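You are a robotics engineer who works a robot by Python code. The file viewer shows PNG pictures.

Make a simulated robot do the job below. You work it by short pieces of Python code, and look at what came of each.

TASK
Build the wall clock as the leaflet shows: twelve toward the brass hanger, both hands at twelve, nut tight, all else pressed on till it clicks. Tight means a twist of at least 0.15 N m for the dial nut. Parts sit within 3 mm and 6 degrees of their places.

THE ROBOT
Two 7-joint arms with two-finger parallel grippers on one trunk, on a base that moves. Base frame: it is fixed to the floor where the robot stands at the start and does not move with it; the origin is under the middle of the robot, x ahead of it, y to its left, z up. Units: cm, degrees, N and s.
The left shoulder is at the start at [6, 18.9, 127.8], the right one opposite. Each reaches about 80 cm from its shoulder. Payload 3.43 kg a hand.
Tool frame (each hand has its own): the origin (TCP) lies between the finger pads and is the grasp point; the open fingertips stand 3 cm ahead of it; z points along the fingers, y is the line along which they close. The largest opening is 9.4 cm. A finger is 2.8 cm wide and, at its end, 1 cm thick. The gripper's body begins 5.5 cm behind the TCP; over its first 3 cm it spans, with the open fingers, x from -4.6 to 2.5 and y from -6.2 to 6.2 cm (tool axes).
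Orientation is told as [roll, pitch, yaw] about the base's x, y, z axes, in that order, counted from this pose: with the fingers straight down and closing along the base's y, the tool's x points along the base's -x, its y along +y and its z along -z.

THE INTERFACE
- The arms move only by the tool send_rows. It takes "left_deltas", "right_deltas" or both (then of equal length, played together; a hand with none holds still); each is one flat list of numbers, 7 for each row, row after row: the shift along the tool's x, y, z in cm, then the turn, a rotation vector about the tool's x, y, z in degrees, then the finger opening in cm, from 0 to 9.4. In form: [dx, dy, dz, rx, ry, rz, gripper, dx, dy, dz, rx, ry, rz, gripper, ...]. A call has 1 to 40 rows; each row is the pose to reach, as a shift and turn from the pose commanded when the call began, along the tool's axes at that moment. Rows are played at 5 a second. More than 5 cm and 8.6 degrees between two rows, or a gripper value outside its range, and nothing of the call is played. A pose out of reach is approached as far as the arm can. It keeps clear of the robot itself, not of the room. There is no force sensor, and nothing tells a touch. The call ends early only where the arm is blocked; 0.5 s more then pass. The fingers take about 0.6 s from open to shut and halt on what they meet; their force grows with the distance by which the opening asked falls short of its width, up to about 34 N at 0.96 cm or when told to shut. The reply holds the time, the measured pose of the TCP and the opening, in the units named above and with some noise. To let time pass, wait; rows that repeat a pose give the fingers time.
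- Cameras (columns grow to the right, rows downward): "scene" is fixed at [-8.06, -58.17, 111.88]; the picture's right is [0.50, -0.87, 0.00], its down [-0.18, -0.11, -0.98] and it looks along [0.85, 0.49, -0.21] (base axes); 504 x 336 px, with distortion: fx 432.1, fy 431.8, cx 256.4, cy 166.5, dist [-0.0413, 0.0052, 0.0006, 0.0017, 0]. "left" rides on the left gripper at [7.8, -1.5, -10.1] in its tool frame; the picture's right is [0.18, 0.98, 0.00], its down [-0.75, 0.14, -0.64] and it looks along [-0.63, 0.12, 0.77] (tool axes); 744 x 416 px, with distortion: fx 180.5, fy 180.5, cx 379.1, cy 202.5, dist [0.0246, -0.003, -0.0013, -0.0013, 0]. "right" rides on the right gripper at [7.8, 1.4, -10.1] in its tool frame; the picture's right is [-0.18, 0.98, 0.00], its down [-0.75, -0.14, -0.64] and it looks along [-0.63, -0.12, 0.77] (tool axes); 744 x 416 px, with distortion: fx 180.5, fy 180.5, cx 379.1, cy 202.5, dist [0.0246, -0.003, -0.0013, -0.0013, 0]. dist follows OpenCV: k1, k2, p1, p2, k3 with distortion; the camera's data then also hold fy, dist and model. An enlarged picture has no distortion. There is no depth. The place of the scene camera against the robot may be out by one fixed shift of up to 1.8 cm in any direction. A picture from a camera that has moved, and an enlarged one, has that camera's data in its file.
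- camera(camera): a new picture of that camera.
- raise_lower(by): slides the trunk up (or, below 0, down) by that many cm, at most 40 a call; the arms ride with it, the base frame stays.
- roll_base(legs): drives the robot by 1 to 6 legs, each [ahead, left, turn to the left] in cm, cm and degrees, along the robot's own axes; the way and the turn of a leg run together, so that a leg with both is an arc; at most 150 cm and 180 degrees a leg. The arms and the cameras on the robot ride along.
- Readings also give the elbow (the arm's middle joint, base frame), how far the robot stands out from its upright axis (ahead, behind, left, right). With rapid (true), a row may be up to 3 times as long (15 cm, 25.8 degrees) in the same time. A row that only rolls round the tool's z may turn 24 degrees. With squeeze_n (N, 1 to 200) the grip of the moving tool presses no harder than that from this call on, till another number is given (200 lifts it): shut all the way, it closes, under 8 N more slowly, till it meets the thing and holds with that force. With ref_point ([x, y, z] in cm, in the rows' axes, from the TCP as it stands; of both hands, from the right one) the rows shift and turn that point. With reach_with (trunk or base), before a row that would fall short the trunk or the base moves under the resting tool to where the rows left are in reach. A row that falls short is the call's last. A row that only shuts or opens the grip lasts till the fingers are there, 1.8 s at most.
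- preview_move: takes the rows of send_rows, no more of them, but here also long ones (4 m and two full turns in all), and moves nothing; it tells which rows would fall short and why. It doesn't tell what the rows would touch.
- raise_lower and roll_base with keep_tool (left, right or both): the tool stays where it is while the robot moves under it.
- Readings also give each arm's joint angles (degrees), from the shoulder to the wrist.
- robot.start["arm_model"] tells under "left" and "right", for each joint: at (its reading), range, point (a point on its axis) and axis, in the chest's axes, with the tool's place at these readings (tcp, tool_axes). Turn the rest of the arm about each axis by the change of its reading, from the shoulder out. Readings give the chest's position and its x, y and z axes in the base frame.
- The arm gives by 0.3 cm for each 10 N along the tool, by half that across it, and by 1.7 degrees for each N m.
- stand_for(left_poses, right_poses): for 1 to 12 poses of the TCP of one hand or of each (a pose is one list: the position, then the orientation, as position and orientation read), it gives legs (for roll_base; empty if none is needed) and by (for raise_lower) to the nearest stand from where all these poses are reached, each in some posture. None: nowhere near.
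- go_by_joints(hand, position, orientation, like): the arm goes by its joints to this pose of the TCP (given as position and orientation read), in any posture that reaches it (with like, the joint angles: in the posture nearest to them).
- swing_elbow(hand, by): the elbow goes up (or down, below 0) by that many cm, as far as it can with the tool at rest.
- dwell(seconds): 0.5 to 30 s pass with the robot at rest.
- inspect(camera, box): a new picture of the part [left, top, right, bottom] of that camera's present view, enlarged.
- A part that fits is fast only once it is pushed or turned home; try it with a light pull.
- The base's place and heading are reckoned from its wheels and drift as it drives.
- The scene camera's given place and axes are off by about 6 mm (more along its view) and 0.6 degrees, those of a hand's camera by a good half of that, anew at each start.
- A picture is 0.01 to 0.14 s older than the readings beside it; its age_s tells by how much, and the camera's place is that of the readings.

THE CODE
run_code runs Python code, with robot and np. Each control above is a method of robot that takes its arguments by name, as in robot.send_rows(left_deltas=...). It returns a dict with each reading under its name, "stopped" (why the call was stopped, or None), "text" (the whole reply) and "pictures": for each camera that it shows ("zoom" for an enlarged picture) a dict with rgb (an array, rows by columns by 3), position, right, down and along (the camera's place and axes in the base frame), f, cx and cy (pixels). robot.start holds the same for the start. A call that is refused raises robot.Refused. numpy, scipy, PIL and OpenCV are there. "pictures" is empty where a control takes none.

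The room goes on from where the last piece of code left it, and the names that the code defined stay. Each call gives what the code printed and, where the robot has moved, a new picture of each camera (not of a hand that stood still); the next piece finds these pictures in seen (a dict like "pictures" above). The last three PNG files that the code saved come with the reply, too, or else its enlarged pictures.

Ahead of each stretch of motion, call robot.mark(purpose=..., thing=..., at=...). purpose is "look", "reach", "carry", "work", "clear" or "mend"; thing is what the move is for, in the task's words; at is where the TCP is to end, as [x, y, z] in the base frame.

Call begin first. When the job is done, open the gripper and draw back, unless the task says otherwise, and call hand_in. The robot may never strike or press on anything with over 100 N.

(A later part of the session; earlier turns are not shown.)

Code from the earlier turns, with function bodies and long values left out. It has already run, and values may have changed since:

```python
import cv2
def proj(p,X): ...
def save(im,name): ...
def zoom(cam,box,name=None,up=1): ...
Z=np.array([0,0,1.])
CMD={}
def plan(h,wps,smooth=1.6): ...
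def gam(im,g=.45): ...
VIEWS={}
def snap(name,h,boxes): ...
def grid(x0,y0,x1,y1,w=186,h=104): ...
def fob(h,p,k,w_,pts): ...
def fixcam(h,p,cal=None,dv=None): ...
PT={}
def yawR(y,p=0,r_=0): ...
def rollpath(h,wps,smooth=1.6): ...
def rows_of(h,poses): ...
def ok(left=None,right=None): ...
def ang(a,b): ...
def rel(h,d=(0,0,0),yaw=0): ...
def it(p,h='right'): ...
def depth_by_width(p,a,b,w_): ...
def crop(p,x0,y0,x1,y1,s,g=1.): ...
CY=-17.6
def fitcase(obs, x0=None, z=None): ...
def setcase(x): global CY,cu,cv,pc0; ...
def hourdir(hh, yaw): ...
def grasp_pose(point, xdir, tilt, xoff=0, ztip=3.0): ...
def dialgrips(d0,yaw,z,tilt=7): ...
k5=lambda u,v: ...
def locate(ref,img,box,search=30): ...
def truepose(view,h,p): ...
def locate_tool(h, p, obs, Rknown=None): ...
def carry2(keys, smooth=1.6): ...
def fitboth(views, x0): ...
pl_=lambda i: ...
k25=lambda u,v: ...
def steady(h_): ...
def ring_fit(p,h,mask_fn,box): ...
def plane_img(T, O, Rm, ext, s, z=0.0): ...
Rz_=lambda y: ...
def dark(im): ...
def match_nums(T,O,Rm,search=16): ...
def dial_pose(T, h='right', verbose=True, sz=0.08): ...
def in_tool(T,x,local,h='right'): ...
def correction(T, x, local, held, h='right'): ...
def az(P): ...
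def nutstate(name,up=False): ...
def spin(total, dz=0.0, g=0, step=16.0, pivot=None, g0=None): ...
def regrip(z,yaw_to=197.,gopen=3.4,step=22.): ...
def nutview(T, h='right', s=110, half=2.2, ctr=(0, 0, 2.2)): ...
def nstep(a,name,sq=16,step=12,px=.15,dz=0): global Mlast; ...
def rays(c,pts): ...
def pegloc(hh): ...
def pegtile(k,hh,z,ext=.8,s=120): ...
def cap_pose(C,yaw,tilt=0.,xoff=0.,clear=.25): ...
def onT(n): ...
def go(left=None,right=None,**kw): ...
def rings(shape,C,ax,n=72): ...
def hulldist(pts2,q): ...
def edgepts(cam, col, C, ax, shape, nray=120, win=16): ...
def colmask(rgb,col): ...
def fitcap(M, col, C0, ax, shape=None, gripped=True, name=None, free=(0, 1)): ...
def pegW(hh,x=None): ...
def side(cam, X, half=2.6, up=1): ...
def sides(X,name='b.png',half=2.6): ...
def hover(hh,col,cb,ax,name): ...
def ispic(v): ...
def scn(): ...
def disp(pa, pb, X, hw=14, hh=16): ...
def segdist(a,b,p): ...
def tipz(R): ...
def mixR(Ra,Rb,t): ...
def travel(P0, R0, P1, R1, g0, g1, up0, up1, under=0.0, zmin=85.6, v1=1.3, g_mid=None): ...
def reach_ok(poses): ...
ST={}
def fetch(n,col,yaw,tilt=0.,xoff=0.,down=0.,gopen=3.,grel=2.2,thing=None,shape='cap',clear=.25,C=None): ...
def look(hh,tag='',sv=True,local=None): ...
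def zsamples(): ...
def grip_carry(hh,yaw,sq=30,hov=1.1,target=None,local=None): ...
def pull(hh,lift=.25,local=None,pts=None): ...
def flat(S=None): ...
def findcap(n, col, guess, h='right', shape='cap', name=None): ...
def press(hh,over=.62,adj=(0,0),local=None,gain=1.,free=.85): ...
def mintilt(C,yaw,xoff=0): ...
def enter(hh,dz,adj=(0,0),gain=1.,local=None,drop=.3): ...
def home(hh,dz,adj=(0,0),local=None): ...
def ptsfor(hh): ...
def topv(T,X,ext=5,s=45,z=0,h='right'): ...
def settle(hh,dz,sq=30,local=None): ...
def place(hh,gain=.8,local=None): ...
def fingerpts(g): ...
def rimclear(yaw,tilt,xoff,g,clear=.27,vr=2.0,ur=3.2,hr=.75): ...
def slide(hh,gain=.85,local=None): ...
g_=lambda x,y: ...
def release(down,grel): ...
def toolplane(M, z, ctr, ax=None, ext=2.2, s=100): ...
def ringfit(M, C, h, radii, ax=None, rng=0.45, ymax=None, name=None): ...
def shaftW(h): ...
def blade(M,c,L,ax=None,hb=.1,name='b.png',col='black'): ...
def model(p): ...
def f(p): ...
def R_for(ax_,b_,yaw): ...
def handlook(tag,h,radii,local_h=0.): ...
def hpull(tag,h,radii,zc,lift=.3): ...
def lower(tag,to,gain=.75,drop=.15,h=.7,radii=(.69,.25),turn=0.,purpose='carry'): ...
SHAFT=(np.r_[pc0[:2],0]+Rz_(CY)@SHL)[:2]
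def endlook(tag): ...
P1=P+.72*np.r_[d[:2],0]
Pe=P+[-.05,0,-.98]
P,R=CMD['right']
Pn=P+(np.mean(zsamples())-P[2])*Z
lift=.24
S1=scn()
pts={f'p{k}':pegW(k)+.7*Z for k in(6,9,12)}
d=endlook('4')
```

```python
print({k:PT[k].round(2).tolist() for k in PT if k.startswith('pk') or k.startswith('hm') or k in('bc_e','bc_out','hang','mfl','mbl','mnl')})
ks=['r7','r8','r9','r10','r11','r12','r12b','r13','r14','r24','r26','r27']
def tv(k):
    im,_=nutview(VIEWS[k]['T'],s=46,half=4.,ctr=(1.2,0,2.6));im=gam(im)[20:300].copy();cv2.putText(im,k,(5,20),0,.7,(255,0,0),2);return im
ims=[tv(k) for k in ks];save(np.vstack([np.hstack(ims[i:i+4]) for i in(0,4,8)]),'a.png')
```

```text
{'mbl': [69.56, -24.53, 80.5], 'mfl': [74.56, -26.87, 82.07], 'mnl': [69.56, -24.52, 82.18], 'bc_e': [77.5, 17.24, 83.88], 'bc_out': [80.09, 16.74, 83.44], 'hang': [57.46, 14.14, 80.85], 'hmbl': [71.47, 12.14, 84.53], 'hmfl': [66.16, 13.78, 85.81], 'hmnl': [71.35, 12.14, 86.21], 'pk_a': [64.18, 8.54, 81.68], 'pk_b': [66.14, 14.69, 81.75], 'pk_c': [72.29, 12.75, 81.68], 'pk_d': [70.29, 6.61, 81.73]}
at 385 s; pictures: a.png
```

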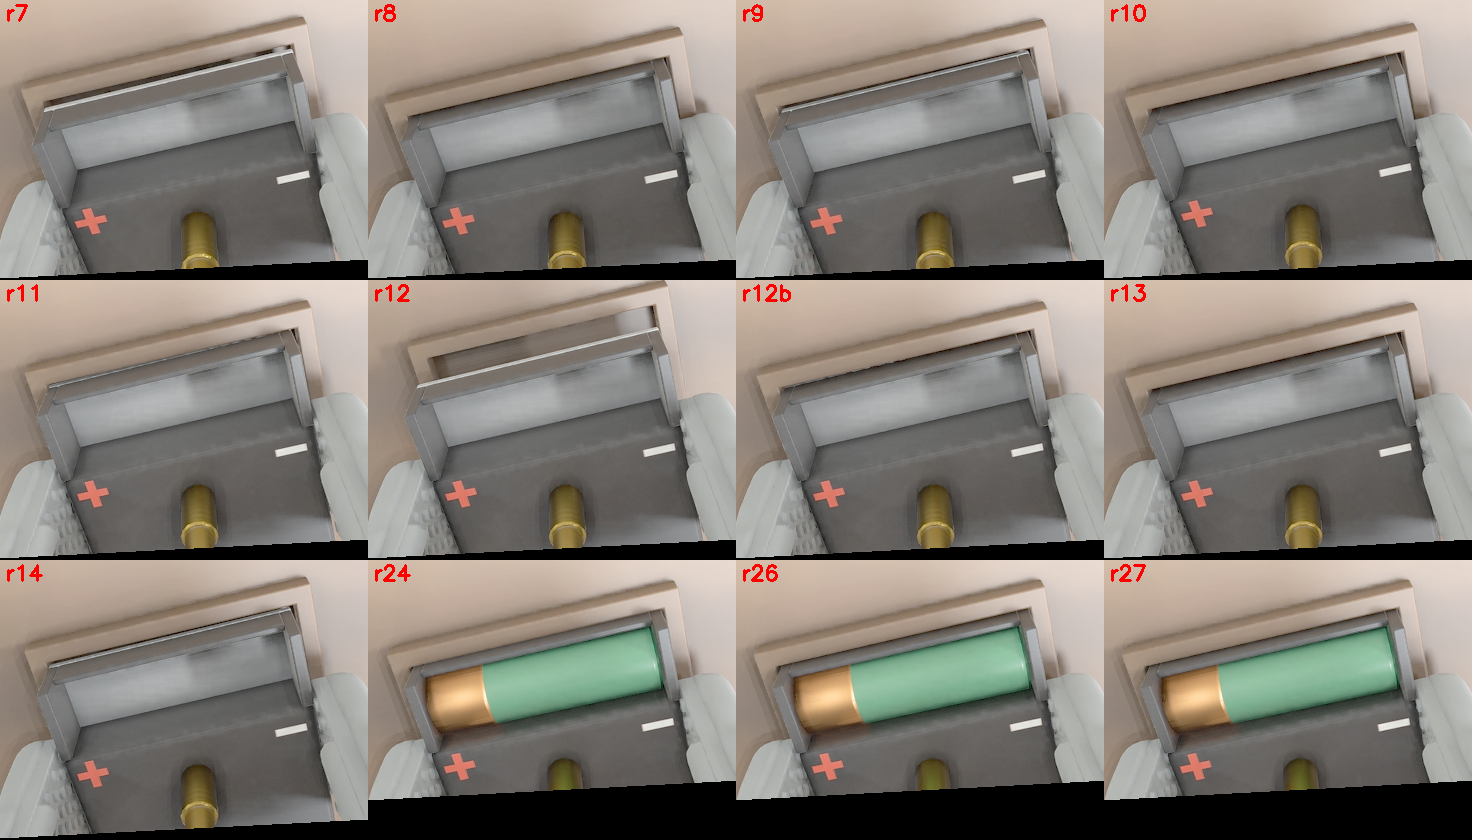

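```python
def tv(k,s=90):
    im,_=nutview(VIEWS[k]['T'],s=s,half=4.,ctr=(1.2,0,2.6));im=gam(im)[40:330].copy();cv2.putText(im,k,(5,20),0,.7,(255,0,0),2);return im
ks=['r24','r25','r26','r27','r28','r29','r12b','r13']
ims=[tv(k) for k in ks];save(np.vstack([np.hstack(ims[i:i+2]) for i in(0,2,4,6)]),'a.png')
```

```text
at 385 s; pictures: a.png
```

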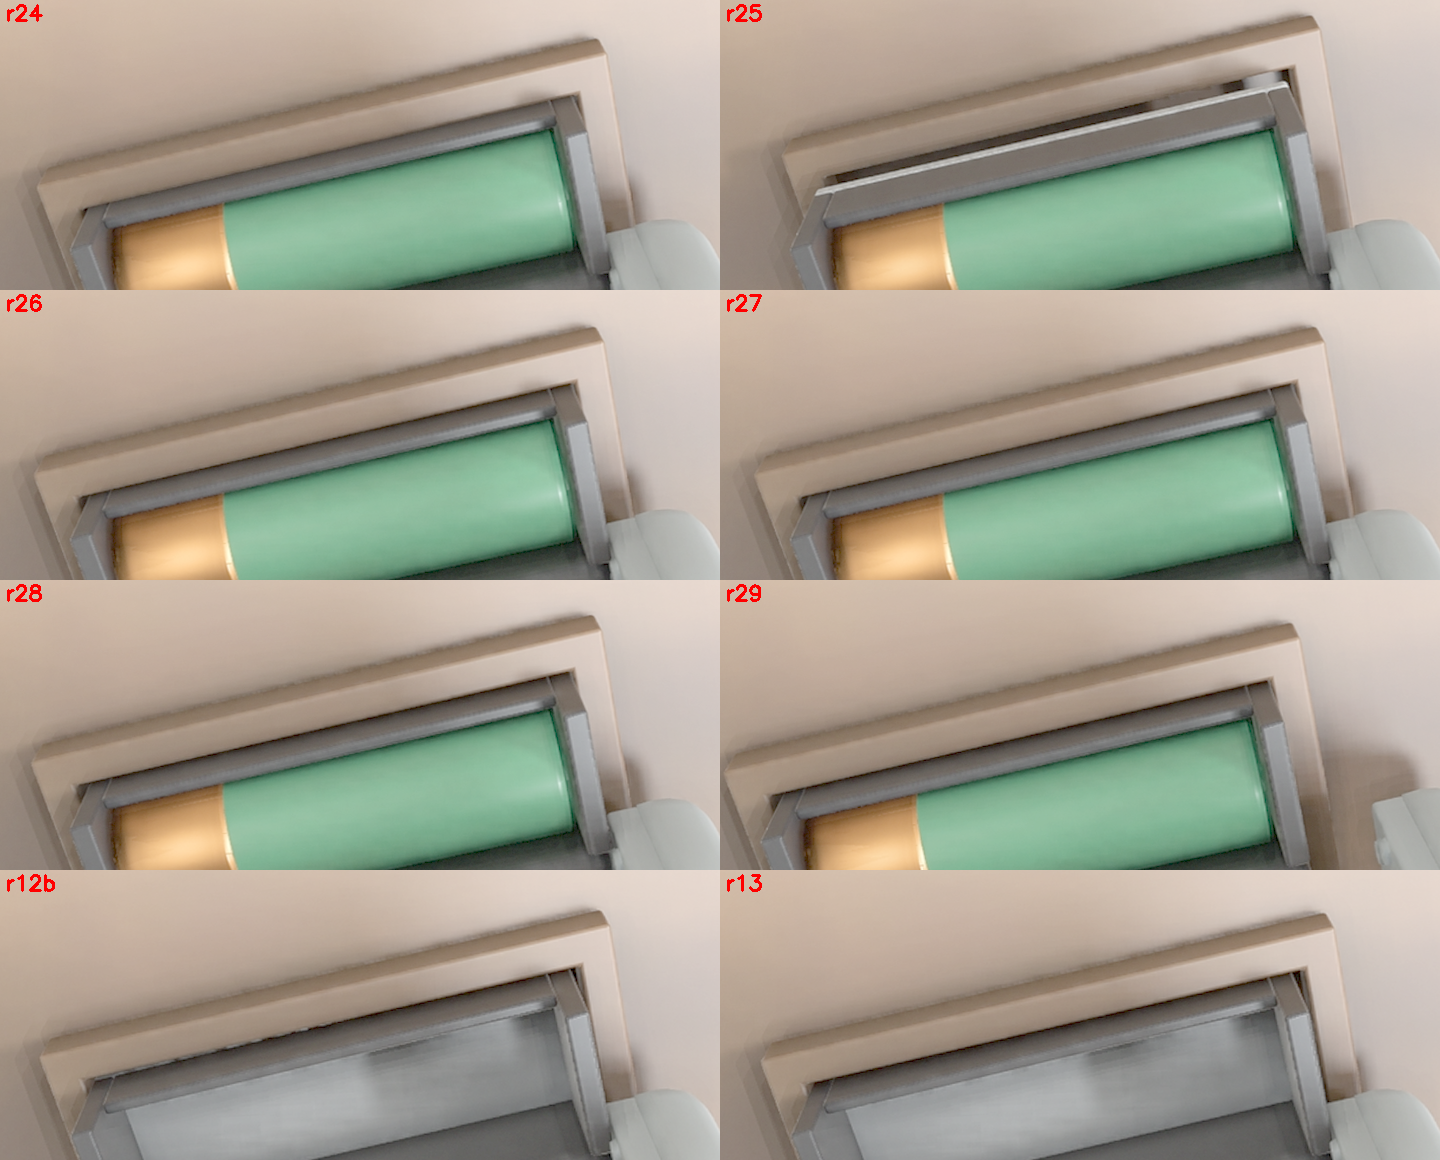

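```python
release(.2,2.6)
P,R=CMD['right'];Pe=np.array([63.,-7.,100.])
rows=plan('right',[(P+2.8*Z,None,2.8,1.5),(P+[-1,-3,6.5],yawR(28),4.5,3.5),(Pe,yawR(8),7.,4.)])
robot.mark(purpose='clear',thing='wall clock',at=[float(v) for v in Pe]);r=go(right=rows);flat()
p=robot.camera(camera='right')['pictures']['right'];uv=proj(fixcam('right',p),[shaftW(0)+Rz_(CY)@[a,b,0] for a in(-14,11) for b in(-11,11)]);print(uv.round(0))
x0,y0=np.maximum(uv.min(0),0);x1,y1=np.minimum(uv.max(0),[744,416])
TF=snap('fin','right',grid(x0,y0,x1,y1,124,69));xf=dial_pose(TF,sz=.3)
Cc=[fixcam('right',t) for t in TF];Rm=Rz_(xf[3])
save(plane_img(Cc,xf[:3]+Rm@[-1,0,0],Rm,13,36),'a.png')
zoom('scene',[104,158,230,242],'b.png',up=2)
```

```text
right [62.77 -6.62 99.91] [0.0, 0.1, 8.0] open 6.97 err [-0.23  0.38 -0.09] rot err [-0.   0.1  0. ] q [-26.7, 24.8, 24.3, 98.2, 0.0, 32.8, 5.4]
t 388.6 stopped None chest [23.94, 4.19, 119.09]
dial since the press {'p1': [-0.03, -0.03, 0.96], 'p4': [-0.03, -0.02, 0.98], 'p7': [-0.02, -0.03, 0.97], 'p10': [-0.03, -0.02, 0.99], 'nut': [-0.03, -0.02, 0.99]}
[[489.  -1.]
 [651.  64.]
 [405. 192.]
 [505. 213.]]
dial [ 68.04  11.7   83.21 -16.88] numerals [1, 2, 3, 4, 5, 6, 7, 8, 9, 10, 11, 12] rms 0.002
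at 389 s; pictures: scene, right, a.png, b.png
```

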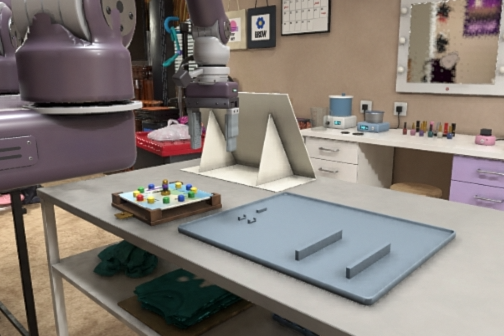

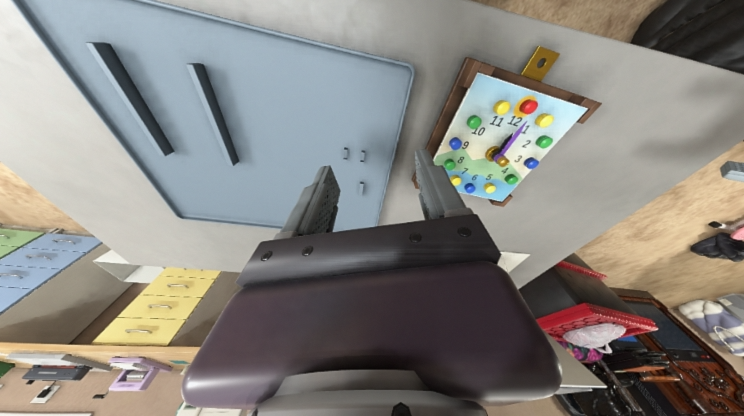

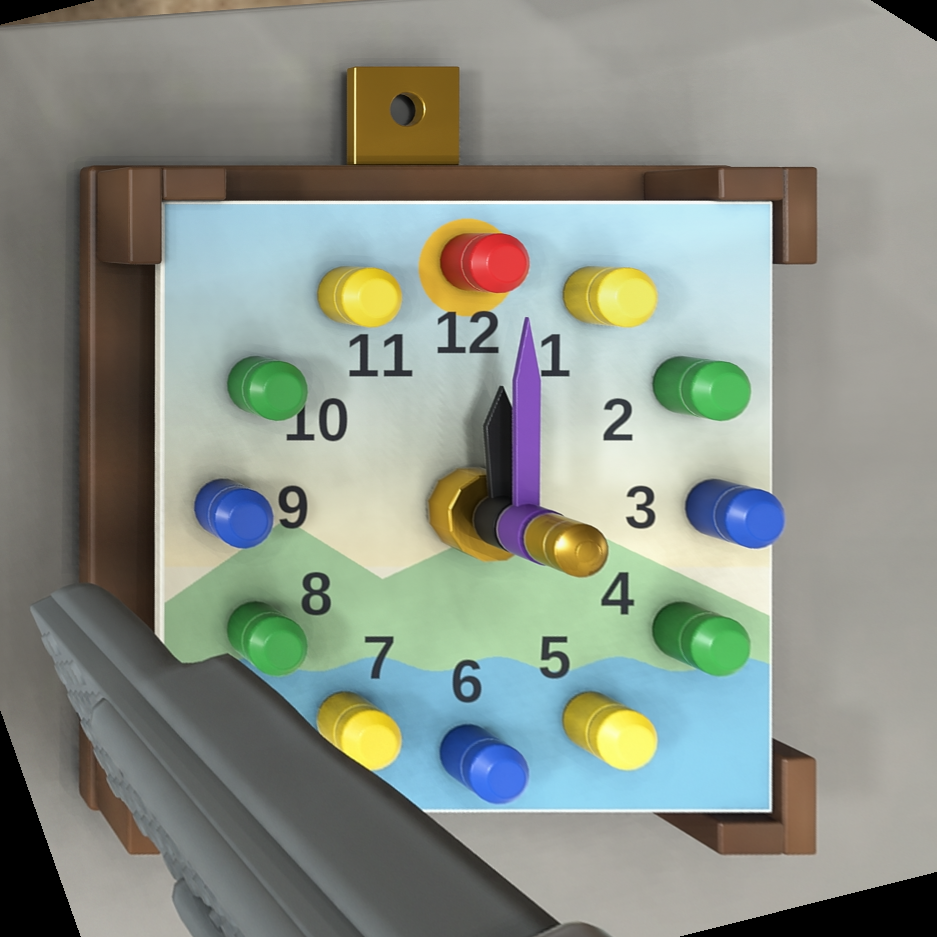

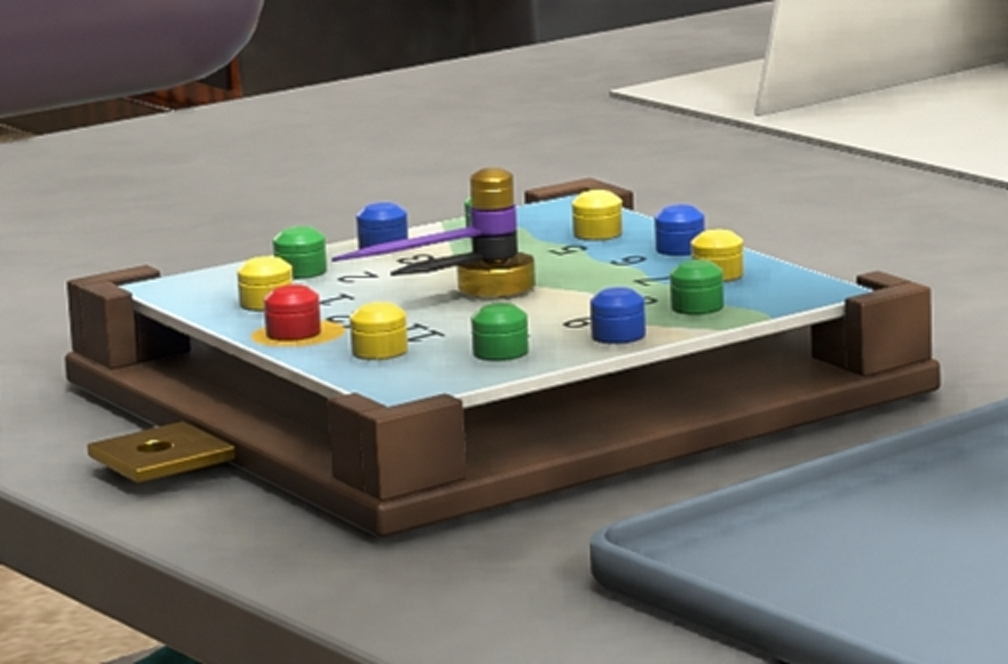

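Request:
hand_in()

```text
Handed in.
```

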